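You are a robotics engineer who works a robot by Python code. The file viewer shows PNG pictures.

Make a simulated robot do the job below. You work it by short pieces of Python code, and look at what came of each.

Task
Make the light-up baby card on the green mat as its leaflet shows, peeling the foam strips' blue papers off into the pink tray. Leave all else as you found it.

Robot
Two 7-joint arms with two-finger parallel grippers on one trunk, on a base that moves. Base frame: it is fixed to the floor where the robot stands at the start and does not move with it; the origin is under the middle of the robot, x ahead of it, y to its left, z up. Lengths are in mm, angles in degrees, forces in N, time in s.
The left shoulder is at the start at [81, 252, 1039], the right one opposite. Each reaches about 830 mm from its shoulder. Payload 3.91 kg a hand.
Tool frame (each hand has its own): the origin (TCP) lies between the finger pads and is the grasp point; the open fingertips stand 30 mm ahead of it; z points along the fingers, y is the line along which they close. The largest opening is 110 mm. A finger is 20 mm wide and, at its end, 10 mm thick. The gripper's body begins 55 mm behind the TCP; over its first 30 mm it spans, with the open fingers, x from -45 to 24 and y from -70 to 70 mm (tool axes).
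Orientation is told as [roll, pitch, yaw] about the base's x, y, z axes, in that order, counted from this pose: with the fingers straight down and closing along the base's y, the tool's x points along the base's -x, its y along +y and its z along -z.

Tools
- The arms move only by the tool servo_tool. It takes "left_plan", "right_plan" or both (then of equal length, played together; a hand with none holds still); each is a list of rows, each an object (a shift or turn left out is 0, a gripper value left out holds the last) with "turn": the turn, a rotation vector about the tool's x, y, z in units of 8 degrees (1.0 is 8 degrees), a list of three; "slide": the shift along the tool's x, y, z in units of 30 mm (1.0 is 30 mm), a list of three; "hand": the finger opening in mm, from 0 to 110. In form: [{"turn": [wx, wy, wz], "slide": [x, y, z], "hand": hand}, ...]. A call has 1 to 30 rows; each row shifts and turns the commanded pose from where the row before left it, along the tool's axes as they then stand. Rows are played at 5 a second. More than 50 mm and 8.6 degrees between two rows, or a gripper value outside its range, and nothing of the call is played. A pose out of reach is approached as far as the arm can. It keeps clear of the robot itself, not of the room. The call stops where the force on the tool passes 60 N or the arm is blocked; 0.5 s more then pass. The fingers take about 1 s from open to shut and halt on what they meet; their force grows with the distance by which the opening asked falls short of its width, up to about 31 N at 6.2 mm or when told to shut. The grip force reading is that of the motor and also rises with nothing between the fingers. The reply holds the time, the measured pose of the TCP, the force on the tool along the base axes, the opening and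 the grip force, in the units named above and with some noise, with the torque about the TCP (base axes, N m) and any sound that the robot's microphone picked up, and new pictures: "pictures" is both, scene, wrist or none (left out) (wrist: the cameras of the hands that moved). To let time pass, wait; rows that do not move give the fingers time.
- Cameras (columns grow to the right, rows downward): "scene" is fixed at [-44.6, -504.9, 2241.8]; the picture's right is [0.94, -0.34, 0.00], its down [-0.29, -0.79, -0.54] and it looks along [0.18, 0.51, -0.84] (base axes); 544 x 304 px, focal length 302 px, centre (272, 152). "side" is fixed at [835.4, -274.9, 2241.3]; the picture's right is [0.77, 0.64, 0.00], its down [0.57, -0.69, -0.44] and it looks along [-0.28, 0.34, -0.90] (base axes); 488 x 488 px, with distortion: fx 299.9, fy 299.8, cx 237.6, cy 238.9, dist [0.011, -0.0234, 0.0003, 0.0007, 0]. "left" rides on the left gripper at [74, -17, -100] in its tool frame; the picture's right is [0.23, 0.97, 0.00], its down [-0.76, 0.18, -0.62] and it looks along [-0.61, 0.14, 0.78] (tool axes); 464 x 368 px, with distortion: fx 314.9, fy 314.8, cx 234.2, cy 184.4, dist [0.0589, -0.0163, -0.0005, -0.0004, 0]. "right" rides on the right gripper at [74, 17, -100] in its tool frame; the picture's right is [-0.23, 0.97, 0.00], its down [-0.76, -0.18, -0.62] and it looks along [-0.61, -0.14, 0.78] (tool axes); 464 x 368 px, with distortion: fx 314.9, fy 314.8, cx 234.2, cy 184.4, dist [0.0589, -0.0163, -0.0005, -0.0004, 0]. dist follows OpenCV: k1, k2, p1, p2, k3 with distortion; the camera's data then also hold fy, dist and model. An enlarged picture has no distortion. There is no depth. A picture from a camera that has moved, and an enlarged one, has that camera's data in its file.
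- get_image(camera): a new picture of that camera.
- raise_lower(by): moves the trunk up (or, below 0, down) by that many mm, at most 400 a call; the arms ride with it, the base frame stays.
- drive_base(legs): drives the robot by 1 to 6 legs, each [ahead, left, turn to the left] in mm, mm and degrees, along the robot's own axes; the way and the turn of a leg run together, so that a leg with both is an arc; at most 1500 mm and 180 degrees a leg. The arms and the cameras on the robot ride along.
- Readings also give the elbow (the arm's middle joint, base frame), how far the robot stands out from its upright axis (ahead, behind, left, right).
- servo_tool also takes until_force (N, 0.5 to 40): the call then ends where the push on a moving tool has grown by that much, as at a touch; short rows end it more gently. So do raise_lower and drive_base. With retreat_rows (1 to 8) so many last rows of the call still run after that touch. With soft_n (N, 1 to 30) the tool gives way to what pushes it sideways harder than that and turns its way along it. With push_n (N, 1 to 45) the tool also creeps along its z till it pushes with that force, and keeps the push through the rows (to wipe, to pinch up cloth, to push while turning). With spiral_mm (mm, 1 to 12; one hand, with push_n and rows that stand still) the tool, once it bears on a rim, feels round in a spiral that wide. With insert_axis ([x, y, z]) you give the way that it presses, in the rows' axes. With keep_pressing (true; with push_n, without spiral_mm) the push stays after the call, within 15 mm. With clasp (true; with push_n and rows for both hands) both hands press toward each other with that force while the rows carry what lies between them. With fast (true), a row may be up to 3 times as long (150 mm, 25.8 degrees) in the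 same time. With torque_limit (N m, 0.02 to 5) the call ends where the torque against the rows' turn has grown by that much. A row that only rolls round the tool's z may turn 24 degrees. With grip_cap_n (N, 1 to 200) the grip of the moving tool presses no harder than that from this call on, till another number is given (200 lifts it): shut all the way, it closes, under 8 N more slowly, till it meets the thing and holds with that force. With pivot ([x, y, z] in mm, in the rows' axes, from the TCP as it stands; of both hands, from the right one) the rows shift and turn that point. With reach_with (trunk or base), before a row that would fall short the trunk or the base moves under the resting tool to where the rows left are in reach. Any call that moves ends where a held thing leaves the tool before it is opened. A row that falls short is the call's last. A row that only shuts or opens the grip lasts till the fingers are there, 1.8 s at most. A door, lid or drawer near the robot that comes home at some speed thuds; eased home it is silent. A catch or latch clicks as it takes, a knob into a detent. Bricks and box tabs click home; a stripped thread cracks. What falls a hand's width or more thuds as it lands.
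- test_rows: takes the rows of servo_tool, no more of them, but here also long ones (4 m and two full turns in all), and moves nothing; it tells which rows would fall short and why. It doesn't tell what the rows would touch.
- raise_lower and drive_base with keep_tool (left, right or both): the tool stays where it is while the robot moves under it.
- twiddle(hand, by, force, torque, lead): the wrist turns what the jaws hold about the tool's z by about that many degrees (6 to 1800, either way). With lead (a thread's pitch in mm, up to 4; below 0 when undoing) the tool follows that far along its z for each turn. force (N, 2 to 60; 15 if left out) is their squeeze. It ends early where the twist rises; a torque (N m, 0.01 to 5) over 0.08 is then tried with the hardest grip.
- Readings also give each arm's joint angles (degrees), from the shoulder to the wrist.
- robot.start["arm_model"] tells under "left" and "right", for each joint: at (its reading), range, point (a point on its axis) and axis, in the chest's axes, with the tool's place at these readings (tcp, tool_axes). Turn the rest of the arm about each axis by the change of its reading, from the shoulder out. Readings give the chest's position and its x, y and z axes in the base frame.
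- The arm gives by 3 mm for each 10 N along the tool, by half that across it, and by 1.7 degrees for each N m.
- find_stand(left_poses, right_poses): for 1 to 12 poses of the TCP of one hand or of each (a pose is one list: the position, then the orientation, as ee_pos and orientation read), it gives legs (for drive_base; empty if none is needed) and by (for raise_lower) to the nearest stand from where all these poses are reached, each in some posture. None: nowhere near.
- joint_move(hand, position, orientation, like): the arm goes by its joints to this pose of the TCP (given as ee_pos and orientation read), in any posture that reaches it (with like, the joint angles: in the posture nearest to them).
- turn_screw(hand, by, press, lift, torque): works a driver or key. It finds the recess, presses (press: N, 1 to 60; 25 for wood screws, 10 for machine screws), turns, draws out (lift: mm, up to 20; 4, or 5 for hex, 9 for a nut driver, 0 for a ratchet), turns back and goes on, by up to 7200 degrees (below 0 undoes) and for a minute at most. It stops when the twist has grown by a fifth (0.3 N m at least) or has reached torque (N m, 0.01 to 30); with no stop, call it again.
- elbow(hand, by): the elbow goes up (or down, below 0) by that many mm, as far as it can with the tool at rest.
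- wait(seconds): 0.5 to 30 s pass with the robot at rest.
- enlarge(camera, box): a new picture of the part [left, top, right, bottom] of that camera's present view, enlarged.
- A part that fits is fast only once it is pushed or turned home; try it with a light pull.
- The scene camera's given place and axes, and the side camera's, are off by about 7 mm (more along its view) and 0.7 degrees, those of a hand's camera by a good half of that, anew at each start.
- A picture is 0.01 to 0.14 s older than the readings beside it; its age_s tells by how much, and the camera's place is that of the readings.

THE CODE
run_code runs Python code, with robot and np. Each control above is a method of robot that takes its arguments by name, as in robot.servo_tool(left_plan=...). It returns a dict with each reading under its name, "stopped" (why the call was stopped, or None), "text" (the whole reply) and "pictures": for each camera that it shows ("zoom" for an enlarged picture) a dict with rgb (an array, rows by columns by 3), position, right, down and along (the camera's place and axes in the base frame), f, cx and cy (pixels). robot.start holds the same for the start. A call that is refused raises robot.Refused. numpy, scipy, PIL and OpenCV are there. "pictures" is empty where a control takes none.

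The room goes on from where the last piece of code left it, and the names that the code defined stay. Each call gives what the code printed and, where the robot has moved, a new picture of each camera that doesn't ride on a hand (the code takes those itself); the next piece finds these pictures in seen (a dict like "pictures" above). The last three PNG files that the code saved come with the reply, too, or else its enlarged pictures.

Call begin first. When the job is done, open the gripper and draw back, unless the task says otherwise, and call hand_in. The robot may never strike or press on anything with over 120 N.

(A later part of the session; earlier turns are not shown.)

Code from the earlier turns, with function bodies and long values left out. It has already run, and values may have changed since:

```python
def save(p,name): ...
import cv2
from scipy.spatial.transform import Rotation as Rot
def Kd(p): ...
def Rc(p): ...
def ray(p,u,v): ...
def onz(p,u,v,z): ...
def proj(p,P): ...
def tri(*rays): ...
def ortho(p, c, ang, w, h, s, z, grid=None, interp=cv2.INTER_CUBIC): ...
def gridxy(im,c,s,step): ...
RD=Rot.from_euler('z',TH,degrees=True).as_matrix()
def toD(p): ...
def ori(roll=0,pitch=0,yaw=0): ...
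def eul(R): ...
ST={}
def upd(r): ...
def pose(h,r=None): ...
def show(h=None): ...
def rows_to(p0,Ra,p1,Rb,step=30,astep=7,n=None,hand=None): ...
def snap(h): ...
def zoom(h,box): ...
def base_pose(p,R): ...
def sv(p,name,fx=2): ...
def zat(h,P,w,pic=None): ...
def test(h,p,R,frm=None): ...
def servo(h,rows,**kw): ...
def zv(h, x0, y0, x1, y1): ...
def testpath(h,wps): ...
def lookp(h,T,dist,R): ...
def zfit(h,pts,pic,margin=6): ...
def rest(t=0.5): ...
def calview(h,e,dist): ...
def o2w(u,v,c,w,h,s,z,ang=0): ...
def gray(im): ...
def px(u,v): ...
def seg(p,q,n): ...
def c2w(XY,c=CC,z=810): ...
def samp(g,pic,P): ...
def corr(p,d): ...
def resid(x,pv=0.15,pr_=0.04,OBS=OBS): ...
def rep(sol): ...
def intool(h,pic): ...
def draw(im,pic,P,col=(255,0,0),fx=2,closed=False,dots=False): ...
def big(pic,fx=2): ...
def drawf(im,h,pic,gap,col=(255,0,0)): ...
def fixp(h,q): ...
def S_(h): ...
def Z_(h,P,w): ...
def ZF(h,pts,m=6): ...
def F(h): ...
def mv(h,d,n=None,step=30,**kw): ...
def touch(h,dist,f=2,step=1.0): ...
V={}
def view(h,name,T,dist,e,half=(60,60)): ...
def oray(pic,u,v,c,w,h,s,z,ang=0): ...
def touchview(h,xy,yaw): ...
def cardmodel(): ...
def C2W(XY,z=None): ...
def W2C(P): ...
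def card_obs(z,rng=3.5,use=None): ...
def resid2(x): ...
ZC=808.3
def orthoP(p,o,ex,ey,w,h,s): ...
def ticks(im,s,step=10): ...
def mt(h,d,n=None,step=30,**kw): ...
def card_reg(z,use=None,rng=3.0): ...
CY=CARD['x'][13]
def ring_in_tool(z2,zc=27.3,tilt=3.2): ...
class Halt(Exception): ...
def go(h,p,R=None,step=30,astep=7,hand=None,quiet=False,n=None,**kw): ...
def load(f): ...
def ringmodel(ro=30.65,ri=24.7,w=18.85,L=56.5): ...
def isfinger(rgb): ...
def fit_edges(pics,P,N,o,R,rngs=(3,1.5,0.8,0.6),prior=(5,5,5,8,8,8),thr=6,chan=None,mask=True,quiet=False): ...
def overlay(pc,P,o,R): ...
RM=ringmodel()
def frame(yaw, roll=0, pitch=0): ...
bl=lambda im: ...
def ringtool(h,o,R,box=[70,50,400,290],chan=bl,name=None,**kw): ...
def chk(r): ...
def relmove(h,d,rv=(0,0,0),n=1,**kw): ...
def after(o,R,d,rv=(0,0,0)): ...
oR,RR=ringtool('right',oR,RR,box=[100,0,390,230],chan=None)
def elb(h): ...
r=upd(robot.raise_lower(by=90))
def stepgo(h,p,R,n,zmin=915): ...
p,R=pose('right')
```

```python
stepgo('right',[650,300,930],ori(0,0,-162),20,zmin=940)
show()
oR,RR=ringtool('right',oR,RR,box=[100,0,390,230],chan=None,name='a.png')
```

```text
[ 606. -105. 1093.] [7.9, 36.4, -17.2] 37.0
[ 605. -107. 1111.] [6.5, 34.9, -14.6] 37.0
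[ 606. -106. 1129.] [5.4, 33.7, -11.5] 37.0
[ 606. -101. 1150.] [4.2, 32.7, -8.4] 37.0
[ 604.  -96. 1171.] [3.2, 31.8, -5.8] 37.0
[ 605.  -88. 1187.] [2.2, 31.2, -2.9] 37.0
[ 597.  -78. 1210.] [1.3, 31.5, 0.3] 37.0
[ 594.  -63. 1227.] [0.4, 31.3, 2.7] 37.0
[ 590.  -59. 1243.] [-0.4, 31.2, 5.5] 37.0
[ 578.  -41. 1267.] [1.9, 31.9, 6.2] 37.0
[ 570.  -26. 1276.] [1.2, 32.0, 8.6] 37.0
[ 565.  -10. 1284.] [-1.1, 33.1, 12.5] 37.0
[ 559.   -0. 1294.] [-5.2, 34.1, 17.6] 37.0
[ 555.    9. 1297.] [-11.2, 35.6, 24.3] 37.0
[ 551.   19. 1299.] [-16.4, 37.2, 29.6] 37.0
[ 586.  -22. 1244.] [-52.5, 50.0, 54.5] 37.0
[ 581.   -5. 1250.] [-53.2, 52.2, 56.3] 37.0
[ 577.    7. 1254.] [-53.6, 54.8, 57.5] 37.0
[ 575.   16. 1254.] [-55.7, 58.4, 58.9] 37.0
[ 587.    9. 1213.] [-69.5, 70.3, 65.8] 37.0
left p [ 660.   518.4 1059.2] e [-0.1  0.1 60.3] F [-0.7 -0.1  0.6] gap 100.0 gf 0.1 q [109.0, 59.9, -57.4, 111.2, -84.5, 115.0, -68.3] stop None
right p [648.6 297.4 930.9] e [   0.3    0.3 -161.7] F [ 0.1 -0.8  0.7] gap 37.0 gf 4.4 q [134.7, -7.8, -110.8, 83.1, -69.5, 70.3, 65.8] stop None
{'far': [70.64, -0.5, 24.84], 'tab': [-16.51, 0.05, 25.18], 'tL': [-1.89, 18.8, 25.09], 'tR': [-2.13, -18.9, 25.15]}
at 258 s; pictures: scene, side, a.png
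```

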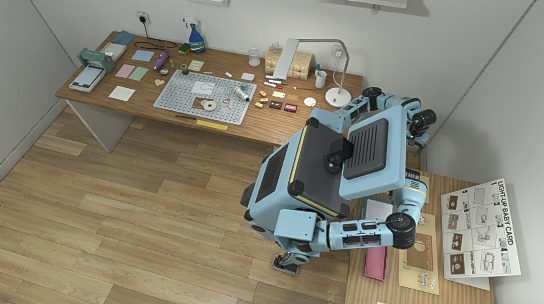

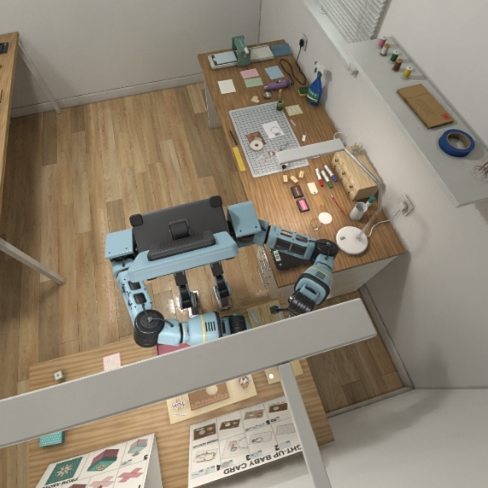

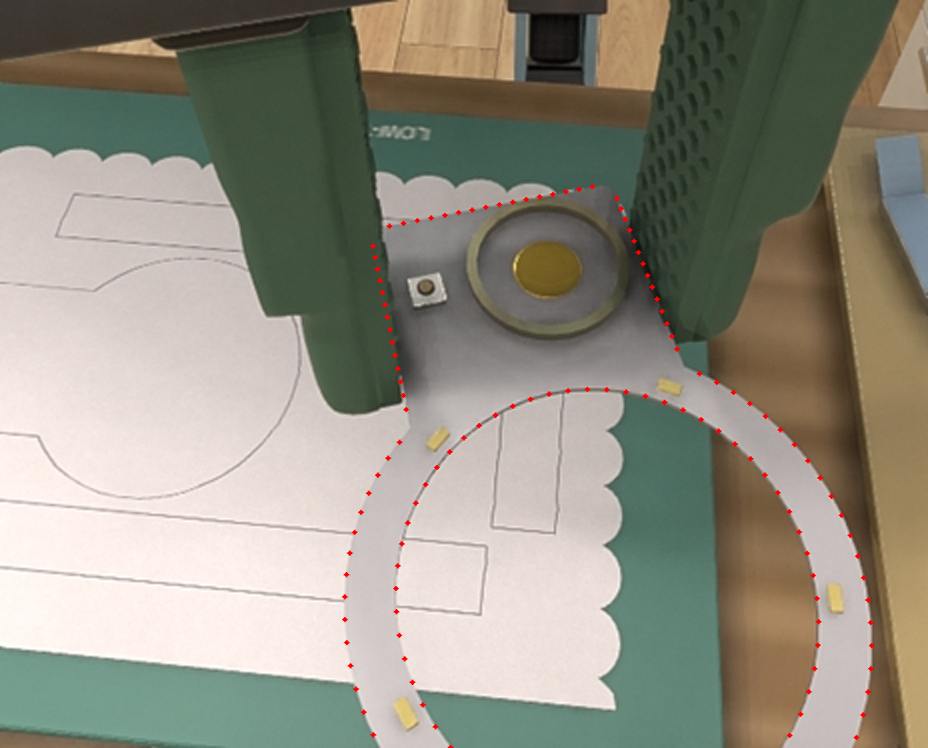

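```python
cX=C2W([1,0])-C2W([0,0]); cY=C2W([0,1])-C2W([0,0]); up=np.array([0,0,1.])
RC=C2W([25.86,-13.38])
def place_pose(o_t,R_t,target,head,ztcp):
    # tool upright; part axis y (in tool) turned to world direction 'head'; part origin over target
    R=ori(); v=R@R_t[:,1]; yaw=np.degrees(np.arctan2(head[1],head[0])-np.arctan2(v[1],v[0])); R=ori(0,0,yaw)
    p=np.array(target,float)-R@o_t; p[2]=ztcp; return p,R
p,R=place_pose(oR,RR,RC,-cX,870); print(p,eul(R))
go('right',p,R,step=10,astep=4)
p[2]=ZC+30+4; go('right',p,R,step=6); rest(0.5)
def measure_ring():
    global oR,RR
    oR,RR=ringtool('right',oR,RR,box=[100,0,390,230],chan=None,rngs=(0.6,0.5))
    z=fixp('right',zoom('right',[30,0,430,260])); zr=card_reg(z,use=[0,1,2,3,4,5,6,7,14])
    o=zr['p']+zr['R']@oR; y=zr['R']@RR[:,1]
    print('centre err',(W2C(o)-[25.86,-13.38]).round(2),'yaw err',np.degrees(np.cross(-cX,y)[2]).round(2),'tip z',(zr['p'][2]-30-ZC).round(2),eul(zr['R']).round(2))
    im=big(z); P=cardmodel()[0]; draw(im,zr,C2W(P),dots=True); save(im,'a.png'); return zr
zr=measure_ring()
```

```text
[618.25313907 172.23637469 870.        ] [  0.           0.         -90.72774708]
right p [618.2 173.2 869.2] e [  0.    0.3 -91.3] F [-0.7  0.6  0.5] gap 37.0 gf 4.6 q [129.2, 12.8, -114.6, 108.8, -85.7, 65.5, 3.8] stop None
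right p [618.5 172.  843.2] e [  0.1   0.  -90.4] F [-0.6  0.8  0.2] gap 37.0 gf 5.0 q [126.8, 11.4, -117.4, 107.4, -88.4, 63.2, 3.7] stop None
{'far': [70.6, -0.39, 24.58], 'tab': [-16.55, -0.14, 25.31], 'tL': [-2.0, 18.67, 25.08], 'tR': [-2.1, -19.03, 25.29]}
reg n 118 [0, 1, 3, 4, 5, 7] d [0.   1.08 0.33] [ 0.02 -0.01 -0.02] res 0.017
centre err [ 0.01 -0.04] yaw err 0.13 tip z 4.76 [  0.04  -0.08 -90.41]
at 264 s; pictures: scene, side, a.png
```

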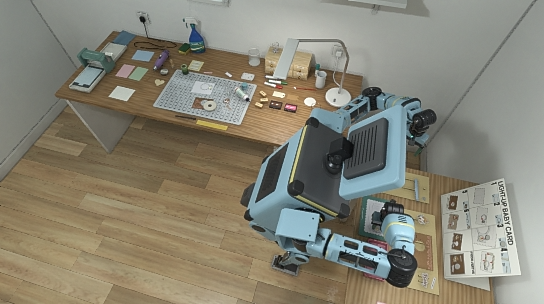

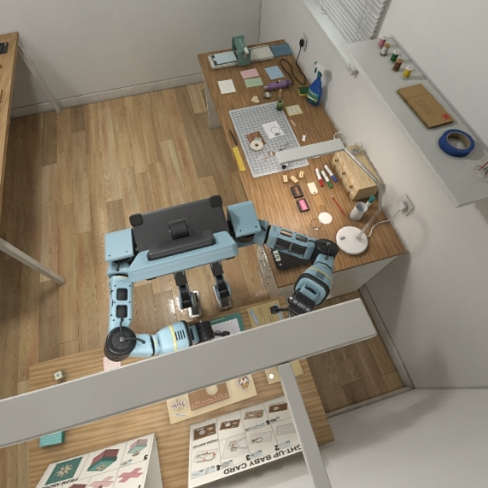

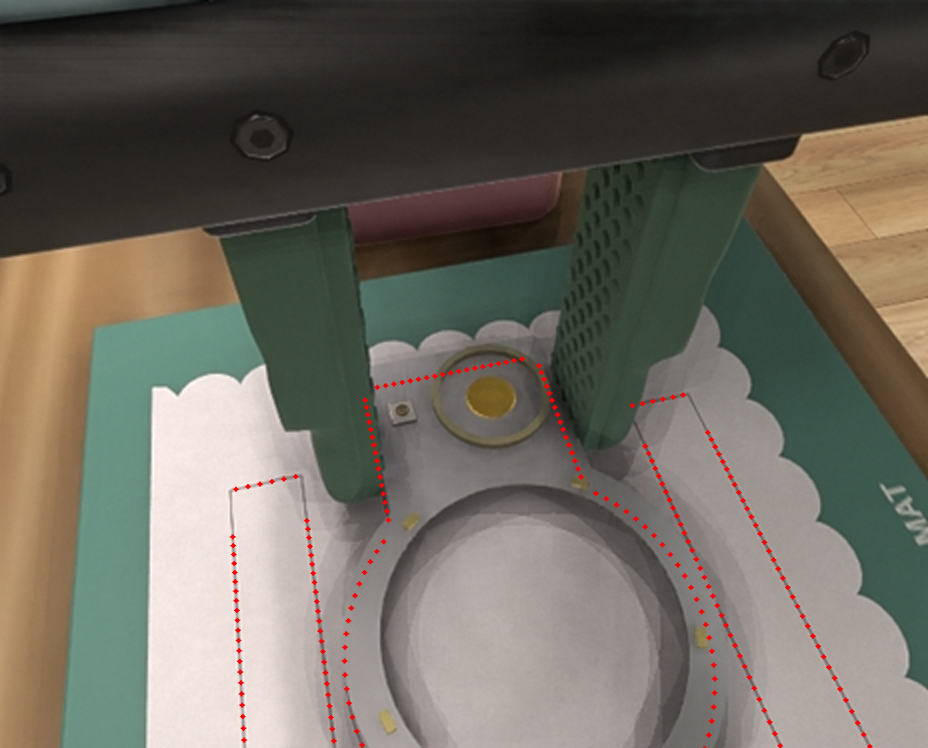

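```python
chk(mv('right',[0,0,-4.3],n=4)); rest(0.5); zr=measure_ring()
servo('right',[{'hand':41},{'hand':44}]); rest(0.5); print(ST['text'].split('\n')[-3:])
mv('right',[0,0,25],n=3); servo('right',[{'hand':90}]); mv('right',[0,25,30]); rest(0.5)
z=ZF('right',C2W([[-10,-65],[90,-65],[90,38],[-10,38]])); zr=card_reg(z,use=[0,1,2,3,4,5,6,7])
im=ortho(zr,C2W([35,-13]),CY,120,100,8,ZC+0.4); save(im,'a.png'); sv(z,'b.png')
```

```text
{'far': [70.61, -0.41, 24.35], 'tab': [-16.53, -0.16, 25.27], 'tL': [-1.98, 18.64, 24.89], 'tR': [-2.09, -19.05, 25.34]}
reg n 122 [0, 1, 3, 4, 5, 7] d [-0.36  0.48  0.43] [ 0.01 -0.   -0.06] res 0.013
centre err [0.88 0.25] yaw err 0.11 tip z 0.52 [  0.08  -0.1  -90.42]
['chest position: [319.5, 7.0, 1140.3]', 'chest axes: [[0.7268, -0.5101, -0.4599], [0.5745, 0.8185, 0.0], [0.3765, -0.2642, 0.8879]]', 'stops so far: 1']
reg n 164 [0, 1, 3, 4, 5, 7] d [-0.46  0.48 -0.88] [ 0.02  0.   -0.05] res 0.009
at 270 s; pictures: scene, side, a.png, b.png
```

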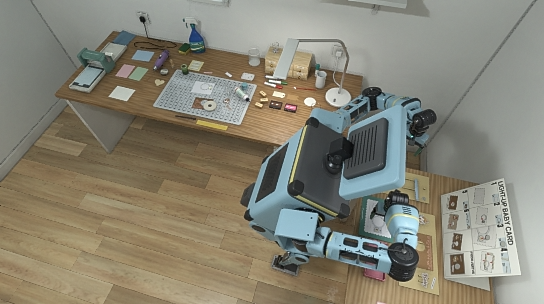

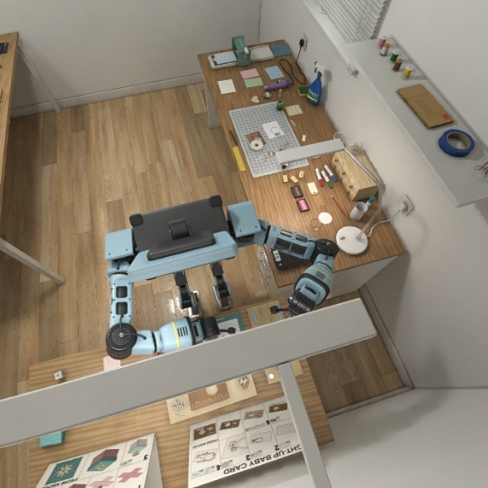

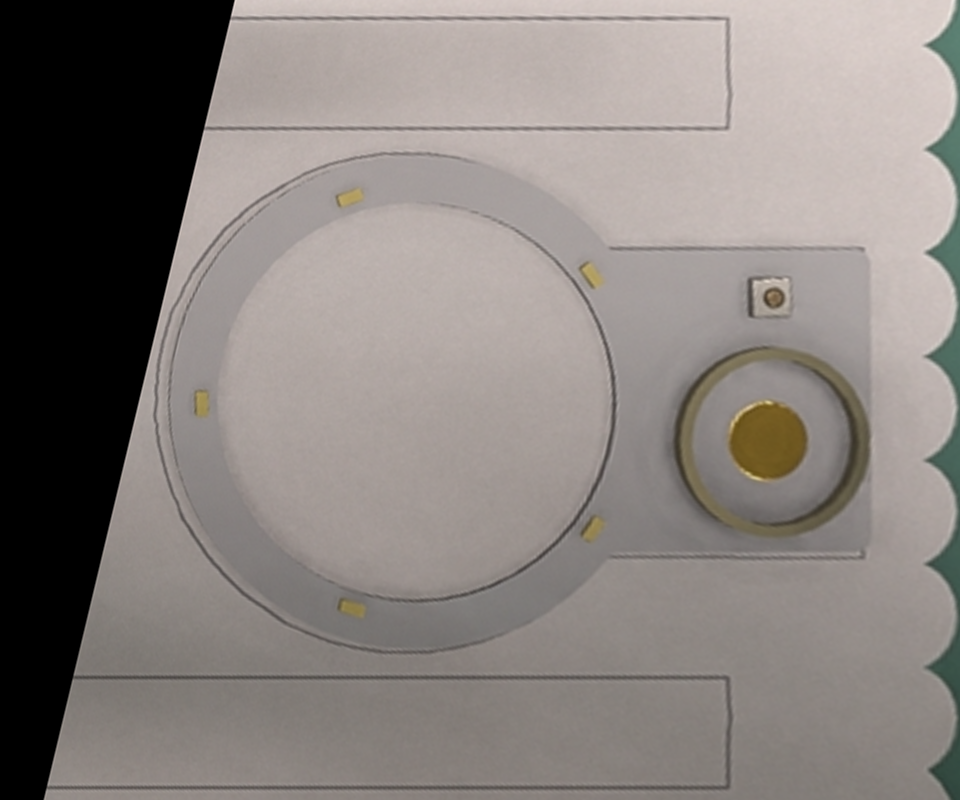

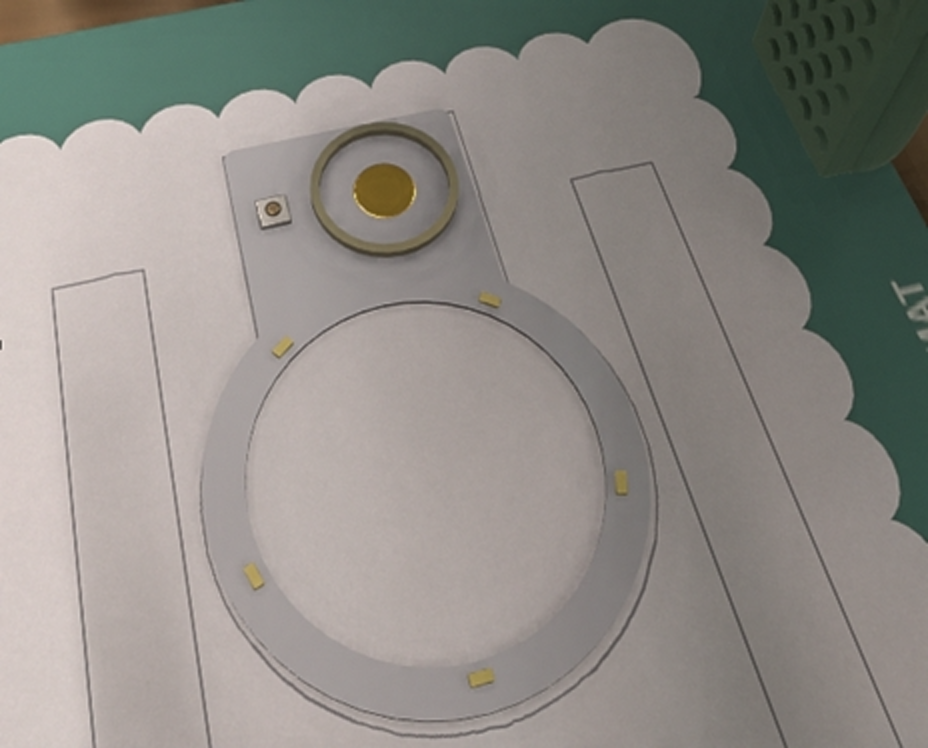

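```python
def sounds(r):
    return [l for l in r['text'].split('\n') if not l.split(':')[0] in ST and 'joints allow' not in l]
def press(h,P,yaw,gap,ztop,f=12,hold=1.0,lift=15):
    p0,_=pose(h); R=ori(0,0,yaw)
    go(h,[P[0],P[1],max(p0[2],ztop+30+lift)],R,hand=gap,quiet=True)
    if abs(ST[h+'_finger_gap']-gap)>1.5: servo(h,[{'hand':gap}])
    go(h,[P[0],P[1],ztop+30+4],R,step=12,quiet=True)
    r=mv(h,[0,0,-(7+f*0.35)],n=14,until_force=f); s=sounds(r); r=rest(hold); p,_=pose(h)
    print('press at',W2C(p).round(1),'tip z',(p[2]-30-ZC).round(1),'F',F(h).round(1),[x for x in s+sounds(r) if 'force on the tool changed' not in x])
    mv(h,[0,0,lift+f*0.3],n=2)
press('right',C2W([34,-13.3]),-90+CY,50,ZC+1,f=14)
press('right',C2W([71,-18.4]),-90+CY,4,ZC+3,f=14)
servo('right',[{'hand':90}]); mv('right',[0,25,35]); rest(0.5)
z=ZF('right',C2W([[-10,-65],[90,-65],[90,38],[-10,38]])); zr=card_reg(z,use=[0,1,2,3,4,5,6,7])
im=ortho(zr,C2W([35,-13]),CY,120,100,8,ZC+0.8); save(im,'a.png')
oc,Rcc=fit_edges([zr],*RM,C2W([26.9,-13.2],ZC+0.5),frame(90+CY),rngs=(0.7,0.5),prior=(2,2,.3,.2,.2,1),thr=4); print(W2C(oc),oc[2]-ZC)
```

```text
press at [ 34.4 -13.8] tip z 0.4 F [ 0.1 -1.2  0.4] []
press at [ 72.1 -17.7] tip z 1.2 F [-0.  -0.1  1.1] []
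reg n 148 [0, 1, 3, 4, 5, 7] d [ 0.13  0.5  -0.22] [ 0.02  0.01 -0.08] res 0.011
fit n [151] res 0.131 v [0.18 0.37 1.18 0.03 0.02 0.36]
[ 26.52824085 -13.01630631] 1.6834900274169513
at 289 s; pictures: scene, side, a.png
```

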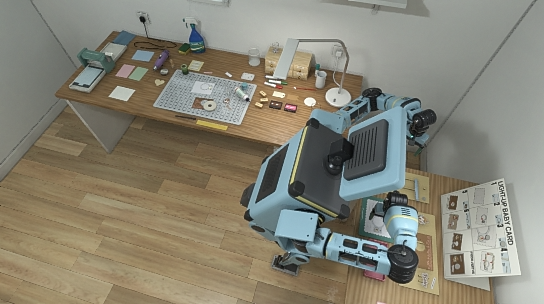

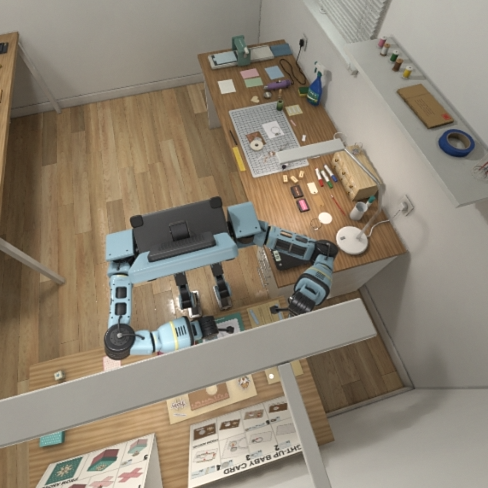

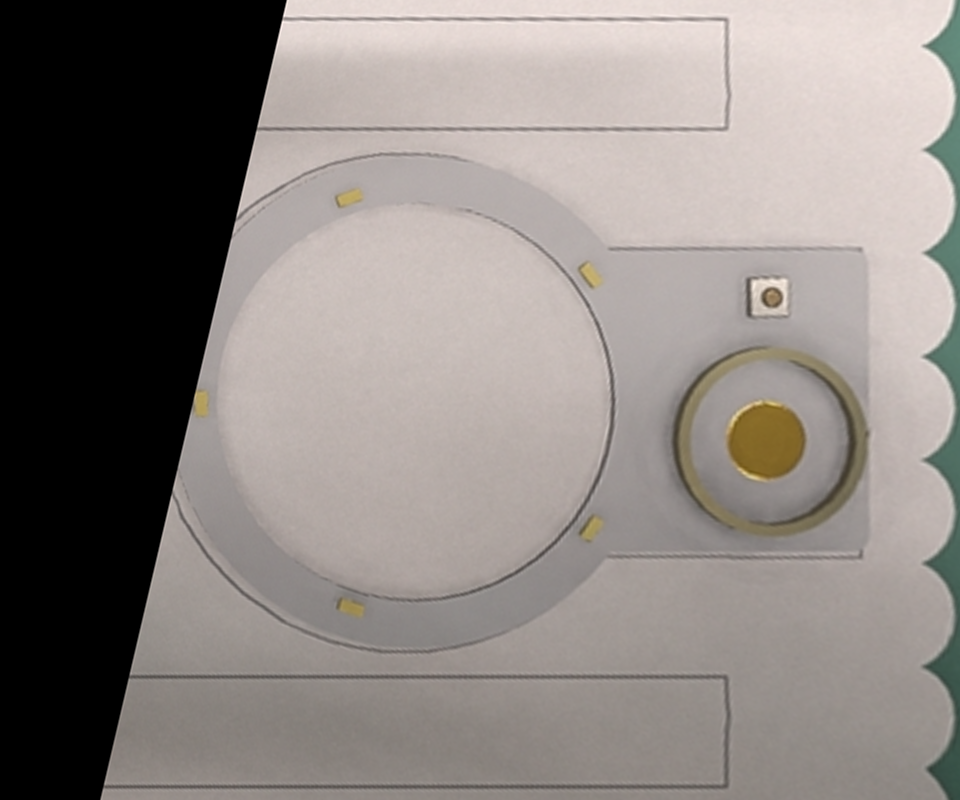

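```python
def press(h,P,yaw,gap,ztop,f=12,hold=1.0,lift=15):
    p0,_=pose(h); R=ori(0,0,yaw)
    go(h,[P[0],P[1],max(min(p0[2],ztop+70),ztop+30+lift)],R,hand=gap,quiet=True)
    if abs(ST[h+'_finger_gap']-gap)>1.5: servo(h,[{'hand':gap}])
    go(h,[P[0],P[1],ztop+30+3],R,step=12,quiet=True)
    r=mv(h,[0,0,-8],n=10,until_force=2); s=sounds(r)
    if not r['stopped']: print('no touch')
    z0=pose(h)[0][2]
    r=mv(h,[0,0,-f*0.32],n=3); s+=sounds(r); r=rest(hold); s+=sounds(r); p,_=pose(h)
    print('press at',W2C(p).round(1),'touch z',(z0-30-ZC).round(1),'tip z',(p[2]-30-ZC).round(1),'F',F(h).round(1),[x for x in s if 'force on the tool changed' not in x])
    r=mv(h,[0,0,lift+f*0.3],n=3); s=sounds(r)
    if s: print(s)
press('right',C2W([34,-13.3]),-90+CY,50,ZC+1,f=13)
press('right',C2W([70.5,-18.4]),-90+CY,4,ZC+3,f=13)
mv('right',[0,0,40]); go('right',[620,-80,950],ori(),hand=100)
r=upd(robot.raise_lower(by=-90)); show(); print(ST['chest position'],elb('left'),elb('right'))
```

```text
press at [ 34.  -13.9] touch z 0.6 tip z 0.5 F [-1.4 -1.6  9.4] []
press at [ 70.3 -18.1] touch z 2.9 tip z 2.6 F [-0.7 -2.1  9.8] []
right p [619.6 -81.5 948.7] e [ 0.4  0.1 -0.2] F [-0.4 -0.3  0.6] gap 99.4 gf 0.1 q [139.3, 60.4, -112.7, 125.8, -83.4, 80.7, -117.2] stop None
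left p [660.1 518.6 970.2] e [-0.1  0.1 60.2] F [-0.4 -0.1 -0.2] gap 100.0 gf 0.0 q [114.4, 61.6, -55.9, 114.5, -83.0, 115.2, -66.5] stop None
right p [620.5 -80.8 860.4] e [ 0.3  0.1 -0.3] F [ 0.8  0.9 -0.1] gap 99.4 gf 0.0 q [103.5, 61.4, -64.2, 128.9, -92.3, 101.9, -114.7] stop None
[332.9, -0.7, 1048.2] [ 473.  722. 1025.] [ 465. -342.  987.]
at 310 s; pictures: scene, side
```

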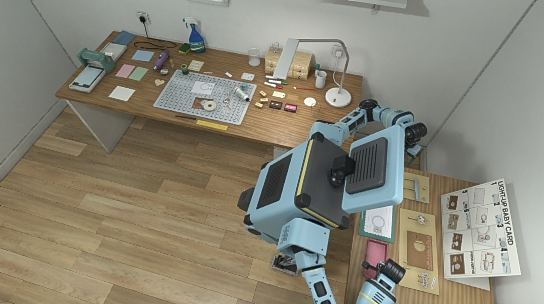

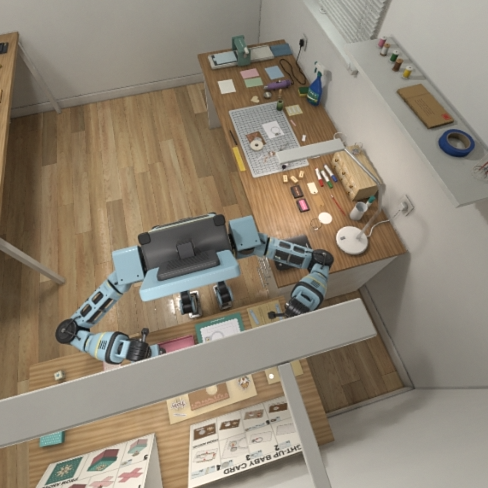

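```python
mv('right',[0,0,90]); show('right')
view('left','bA',[822,400,811],190,(0,0,0),(25,25))
view('left','bB',[822,400,811],190,(0,0,90),(25,25))
O=([815,420],160,110,4,811)
save(np.hstack([ticks(ortho(V[k][0],O[0],0,*O[1:]),4) for k in('bA','bB')]),'a.png')
O=([822,400],50,50,12,811)
save(np.hstack([ticks(ortho(V[k][1],O[0],0,*O[1:]),12) for k in('bA','bB')]),'b.png')
```

```text
right p [621.6 -81.4 948.6] e [ 0.3  0.2 -0.3] F [-0.1 -0.3 -1.1] gap 99.4 gf 0.0 q [122.4, 60.4, -68.2, 125.5, -78.0, 106.9, -112.9] stop None
left p [816.  397.4 883.7] e [-0.1 -0.1  0.1] F [-0.8  0.1 -0.1] gap 100.0 gf 0.0 q [120.7, 33.2, -79.1, 80.4, -94.1, 98.6, -133.3] stop None
left p [823.9 394.2 881.7] e [ 0.3 -0.2 90.2] F [-2.  -0.3 -0.6] gap 100.0 gf 0.2 q [120.0, 31.4, -77.8, 77.5, -95.2, 99.7, -44.3] stop None
at 317 s; pictures: scene, side, a.png, b.png
```

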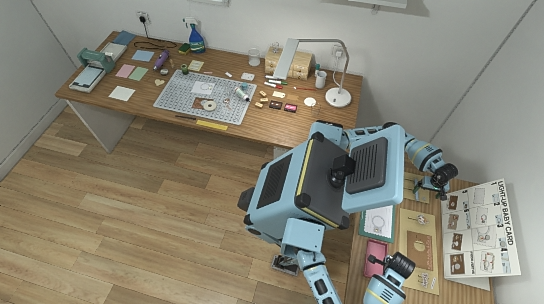

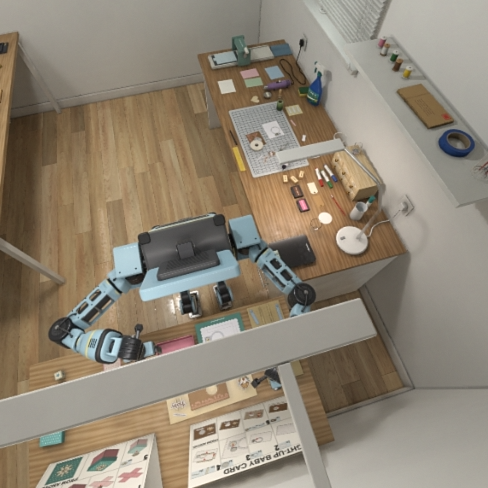

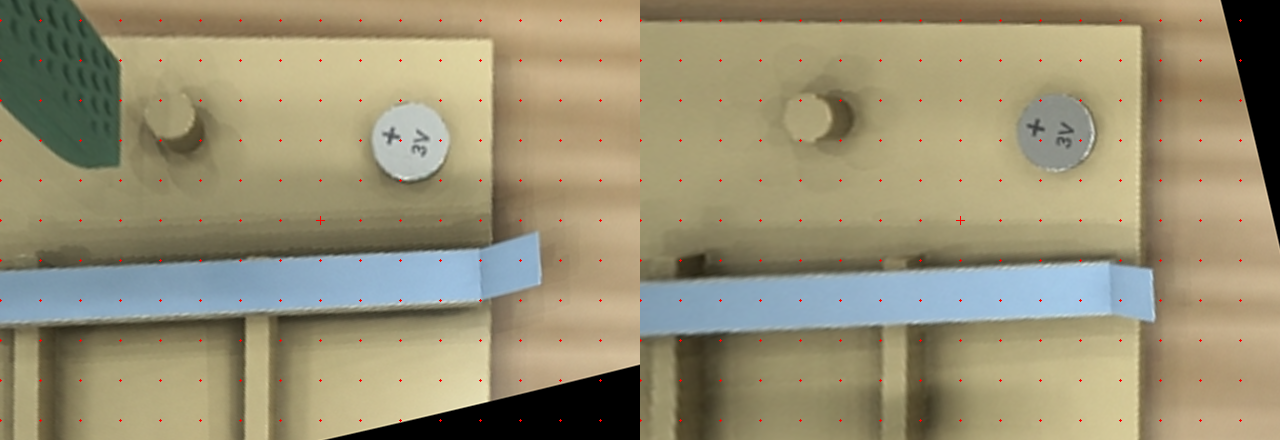

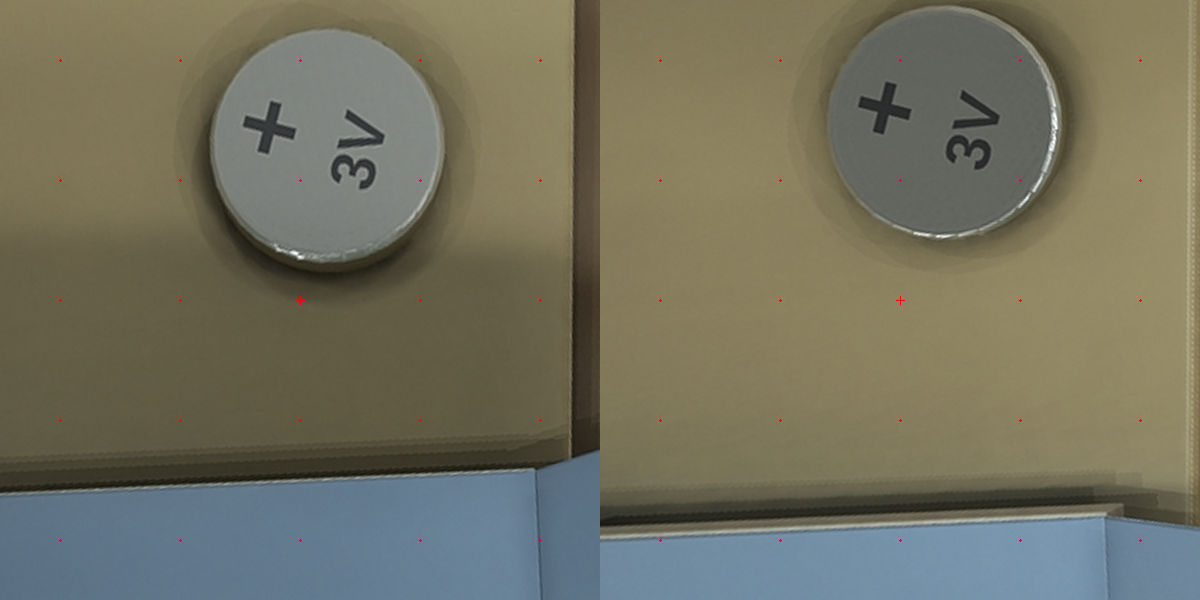

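```python
def tri2(k1,k2,pairs,O,idx=1):
    W=int(O[1]*O[3]); out={}
    for k,(p,q) in pairs.items():
        P,e=tri(oray(V[k1][idx],*p,*O),oray(V[k2][idx],q[0]-W,q[1],*O)); out[k]=P; print(k,P.round(1),np.round(e,2))
    return out
B=tri2('bA','bB',{'plus':((269,127),(884,108)),'ctr':((328,145),(944,122)),'fold':((535,470),(1105,517))},O)
tri2('bA','bB',{'corner':((492,39),(1140,26)),'tab1':((539,232),(1152,269)),'tab2':((541,284),(1154,322)),'fold2':((481,299),(1111,314))},([815,420],160,110,4,811),0)
Bc=B['ctr']
go('left',[Bc[0],Bc[1],870],ori(),hand=27); servo('left',[{'hand':27}])
go('left',[Bc[0],Bc[1],843],ori(),step=10); rest(0.5)
def toolortho(h,zc,w=50,hh=50,s=14,c=(0,0),box=None,z=None):
    q=intool(h,snap(h)); 
    if z is None: z=zfit(h,[[c[0]+i*hh/2,c[1]+j*w/2,zc] for i in(-1,1) for j in(-1,1)],q,0)
    q=intool(h,z); return ticks(orthoP(q,[c[0],c[1],zc],np.array([0,-1.,0]),np.array([-1.,0,0]),w,hh,s),s,5),q
im,q=toolortho('left',pose('left')[0][2]-Bc[2]); save(im,'a.png')
```

```text
plus [838.  402.8 808. ] [0.07 0.07]
ctr [836.8 397.9 807.5] [0.01 0.01]
fold [805.2 380.5 817.5] [0.06 0.06]
corner [864.3 376.8 805.3] [0.09 0.09]
tab1 [805.8 367.2 826.2] [0.17 0.17]
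tab2 [793.8 366.7 826.4] [0.11 0.11]
fold2 [793.2 379.9 817.3] [0.02 0.02]
left p [837.8 398.1 871. ] e [-0.2 -0.3 -0.2] F [-0.4  0.1 -1.3] gap 57.2 gf 0.1 q [120.1, 30.5, -79.8, 74.0, -95.3, 96.9, -137.3] stop None
left p [836.5 398.5 843.3] e [-0.  -0.2  0.1] F [0.  0.1 0.9] gap 27.0 gf 0.1 q [117.6, 30.8, -80.6, 74.5, -96.8, 94.4, -136.9] stop None
at 323 s; pictures: scene, side, a.png
```

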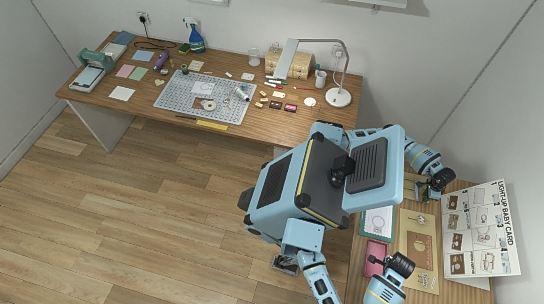

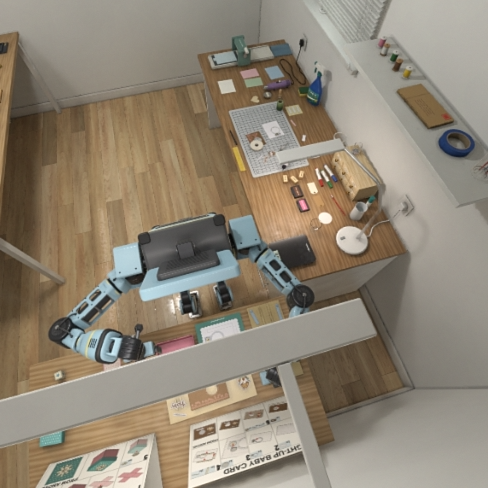

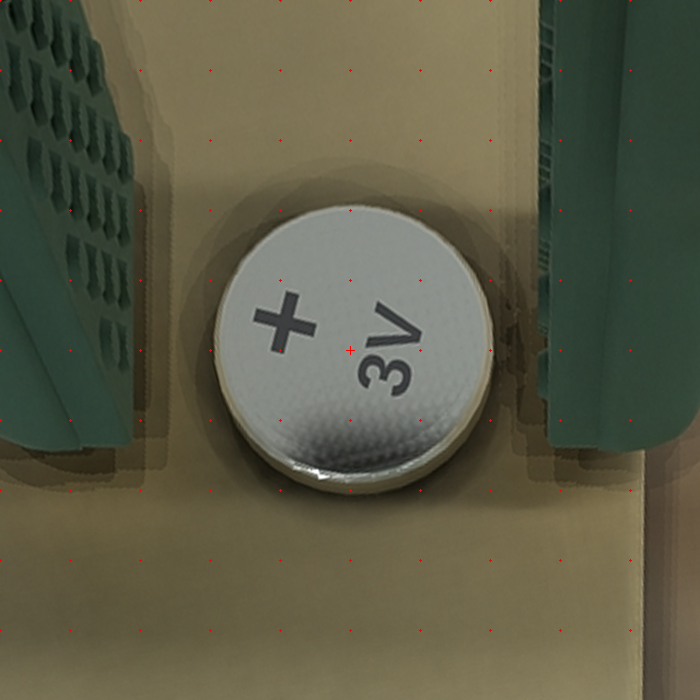

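```python
mt('left',[-0.4,-0.3,0])
r=mv('left',[0,0,-10],n=20,until_force=1.5); print(r['stopped']); rest(0.5); show('left')
mv('left',[0,0,0.2]); rest(0.5); show('left')
im0,q=toolortho('left',27.8,40,40,12)
servo('left',[{'hand':13},{'hand':13}],grip_cap_n=3); rest(0.7); show('left')
im1,q=toolortho('left',27.8,40,40,12)
chk(mv('left',[0,0,6],n=3)); rest(2); show('left')
im2,q=toolortho('left',27.8,40,40,12); save(np.hstack([im0,im1,im2]),'a.png')
```

```text
stopped in row 18 (left hand): the force on the tool changed by as much as was asked; the commanded pose now lies on the row's line, as far along as the tool got
left p [835.9 397.8 836.5] e [-0.1 -0.2  0.1] F [0.1 0.1 0.3] gap 27.0 gf 0.0 q [116.9, 30.6, -80.8, 74.3, -97.2, 93.7, -136.9] stop None
left p [835.9 397.8 836.5] e [-0.1 -0.2  0.1] F [-0.4 -0.1 -1. ] gap 27.0 gf 0.1 q [116.9, 30.6, -80.8, 74.3, -97.1, 93.7, -136.9] stop None
left p [836.  397.9 836.6] e [-0.1 -0.2  0.1] F [ 0.1  0.2 -0.4] gap 19.5 gf 4.3 q [116.9, 30.6, -80.8, 74.3, -97.1, 93.7, -136.9] stop None
left p [836.4 398.5 842.4] e [-0.1 -0.2  0.1] F [-0.2 -0.2  0.1] gap 19.5 gf 4.1 q [117.4, 30.7, -80.6, 74.3, -96.9, 94.2, -136.9] stop None
at 333 s; pictures: scene, side, a.png
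```

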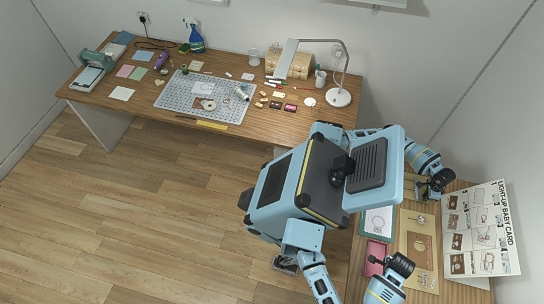

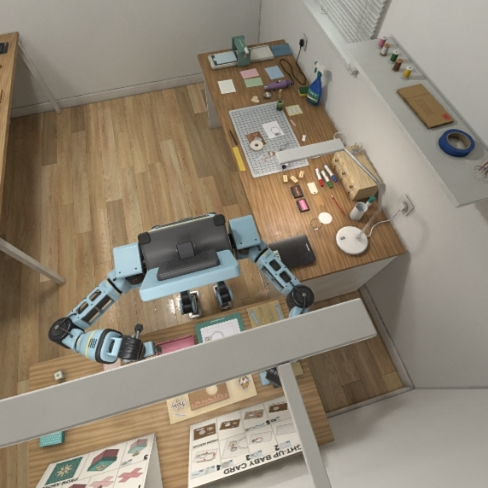

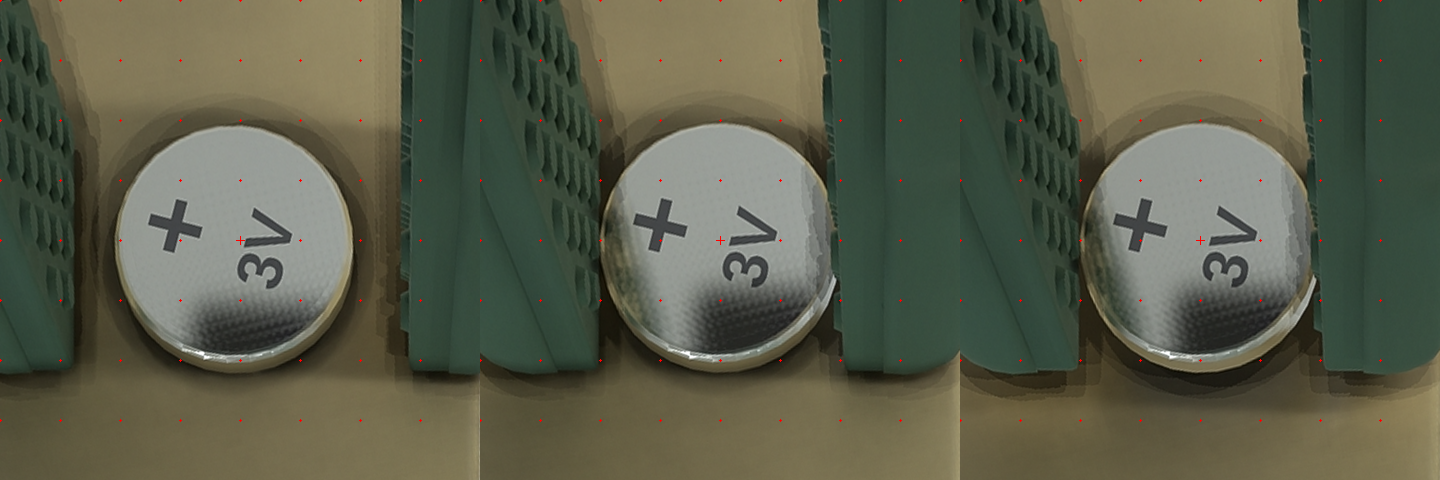

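```python
chk(mv('left',[0,0,26],n=5))
T=C2W([70.9,-18.0])
go('left',[760,330,866],ori(),step=10,quiet=True)
go('left',[T[0]+22,T[1],856],ori(),step=10)
go('left',[T[0]+22,T[1],846],ori(),step=4); rest(0.5)
def REG(h,box=[30,0,430,300],use=[0,1,2,3,4,5,6,7,8,9,10,11]):
    return card_reg(fixp(h,zoom(h,box)),use=use)
def same(zr,z):
    q=dict(z)
    for k in('position','right','down','along','p','R'): q[k]=zr[k]
    return q
zr=REG('left'); z=same(zr,ZF('left',[T+[i*15,j*15,1] for i in(-1,1) for j in(-1,1)],0))
save(np.hstack([ticks(ortho(z,T,CY,32,32,20,ZC+dz),20,5) for dz in(0.8,3.0)]),'a.png'); sv(zr,'b.png')
```

```text
left p [630.4 167.7 854.7] e [-0.2  0.1 -0.3] F [-0.3 -0.6  0. ] gap 19.5 gf 4.2 q [116.2, 10.6, -81.2, 105.0, -95.1, 98.8, -86.8] stop None
left p [637.1 168.3 846.5] e [0.3 0.3 0.2] F [0.1 0.3 0. ] gap 19.5 gf 4.1 q [115.6, 10.4, -82.0, 103.6, -95.9, 98.4, -87.5] stop None
reg n 139 [0, 1, 2, 3, 4, 5, 7] d [-0.26 -0.82  0.41] [-0.01  0.03 -0.06] res 0.02
at 343 s; pictures: scene, side, a.png, b.png
```

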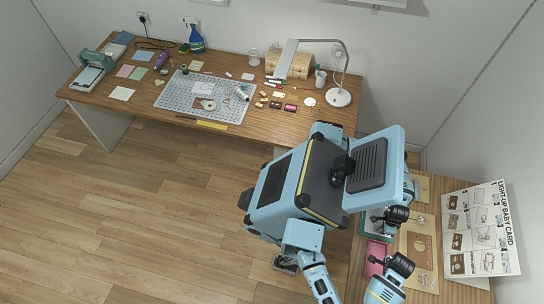

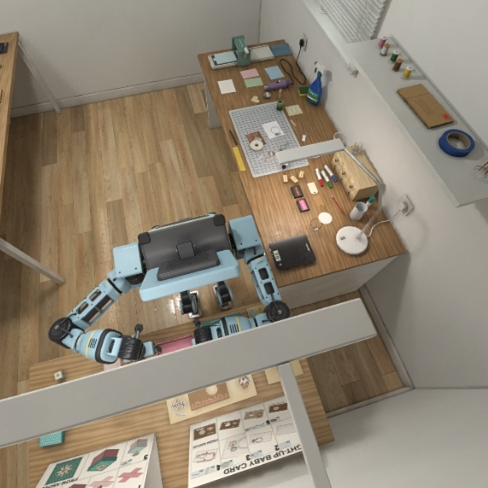

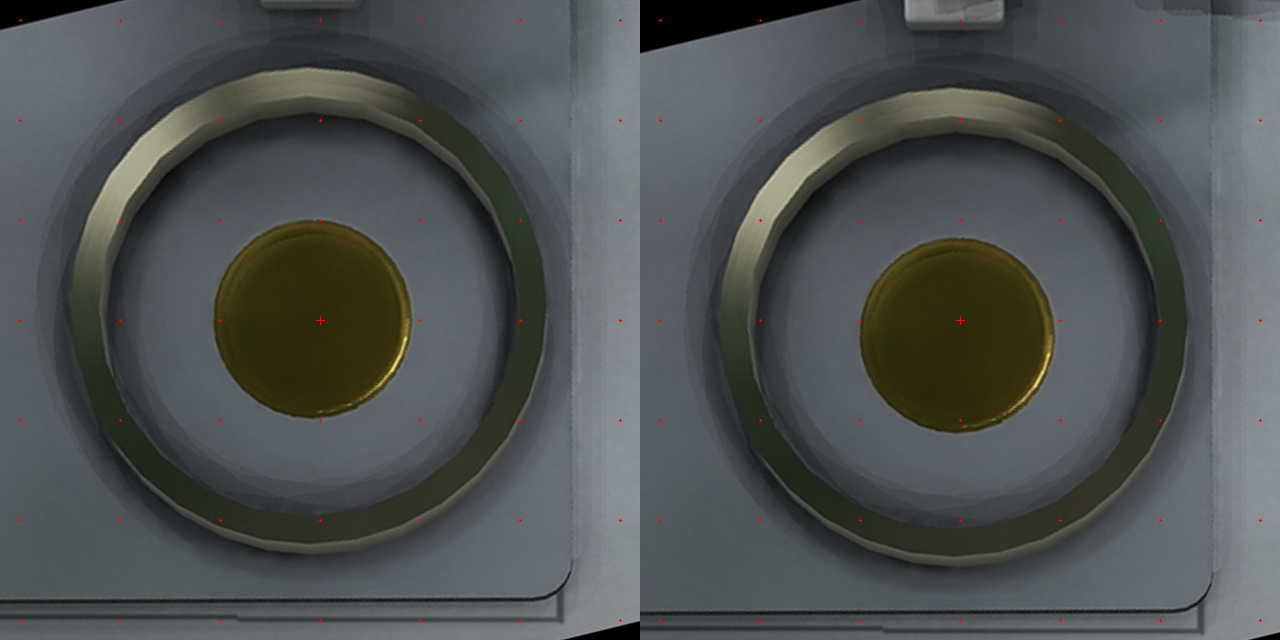

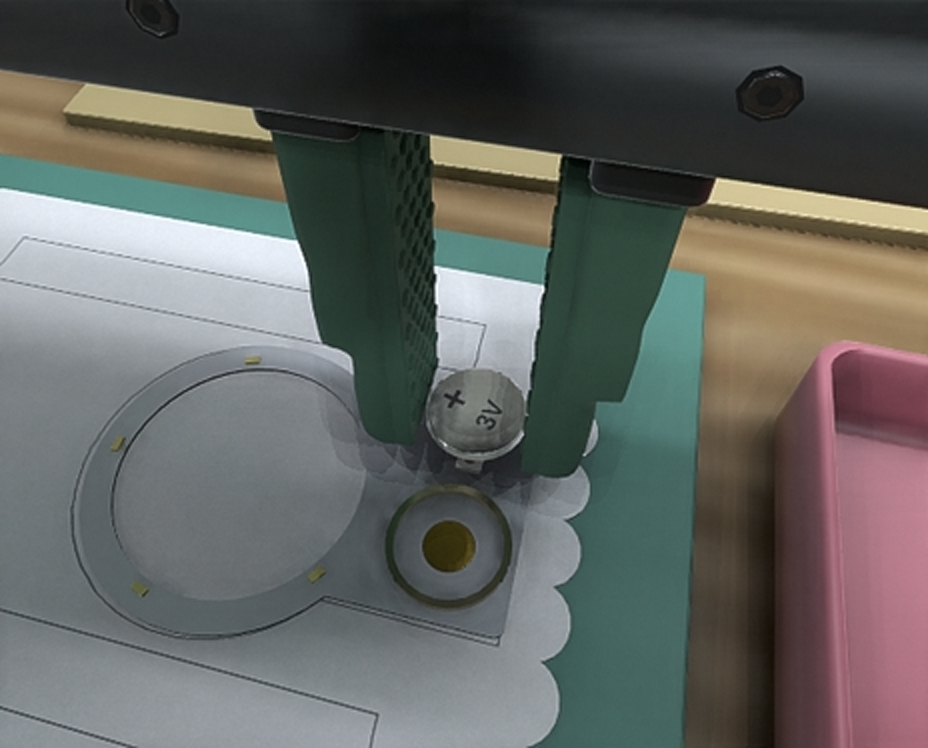

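```python
HC=np.array([70.6,-18.0])
def align(h,pt_tool,target,tipz,tol=0.2,it=6,regf=None,gain=1.0,ztol=0.4):
    for i in range(it):
        rest(0.5); zr=(regf or REG)(h); P=zr['p']+zr['R']@np.array(pt_tool,float); e=W2C(P)-target; tz=(zr['p']+zr['R'][:,2]*30)[2]-ZC
        print('  err',e.round(2),'tipz',tz.round(2),'e',eul(zr['R']).round(2),'F',F(h).round(1),'gap',ST[h+'_finger_gap'])
        if np.abs(e).max()<tol and abs(tz-tipz)<ztol: break
        if i<it-1: chk(mv(h,-(cX*e[0]+cY*e[1])*gain+up*(tipz-tz),step=8))
    return zr
zr=align('left',[0,0,29.5],HC,4.2,tol=0.15)
im,q=toolortho('left',27.8,40,40,16); save(im,'a.png')
```

```text
reg n 138 [0, 1, 2, 3, 4, 5, 7] d [-0.14 -0.84  0.44] [-0.02  0.02 -0.06] res 0.017
  err [-0.08 23.91] tipz 9.0 e [0.23 0.24 0.15] F [ 0.6 -0.5  0.8] gap 19.5
reg n 172 [0, 1, 2, 3, 4, 5, 7, 9, 10] d [-1.15  0.14  0.07] [ 0.03  0.02 -0.06] res 0.023
  err [-0.51  0.93] tipz 3.81 e [0.29 0.18 0.2 ] F [-0.4  0.4  0.3] gap 19.5
reg n 174 [0, 1, 2, 3, 4, 5, 7, 9, 10] d [-0.31  0.52  0.28] [-0.01  0.08 -0.07] res 0.021
  err [-0.17 -0.11] tipz 3.91 e [0.26 0.2  0.18] F [0.1 1.1 0.4] gap 19.5
reg n 175 [0, 1, 2, 3, 4, 5, 7, 9, 10] d [0.6  0.13 0.27] [-0.05 -0.02  0.01] res 0.023
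  err [0.88 0.1 ] tipz 4.99 e [0.26 0.25 0.19] F [-1.7  0.2  1.5] gap 19.5
reg n 159 [0, 1, 2, 3, 4, 5, 7, 9, 10] d [-0.26  0.45 -0.42] [ 0.02  0.01 -0.03] res 0.02
  err [-0.7  -0.17] tipz 3.79 e [0.28 0.16 0.22] F [ 0.3 -0.2  0.5] gap 19.5
reg n 175 [0, 1, 2, 3, 4, 5, 7, 9, 10] d [-0.63  0.81  0.2 ] [-0.01  0.01  0.03] res 0.02
  err [ 0.39 -0.  ] tipz 4.96 e [0.25 0.22 0.18] F [ 0.9 -0.  -0.4] gap 19.5
at 349 s; pictures: scene, side, a.png
```

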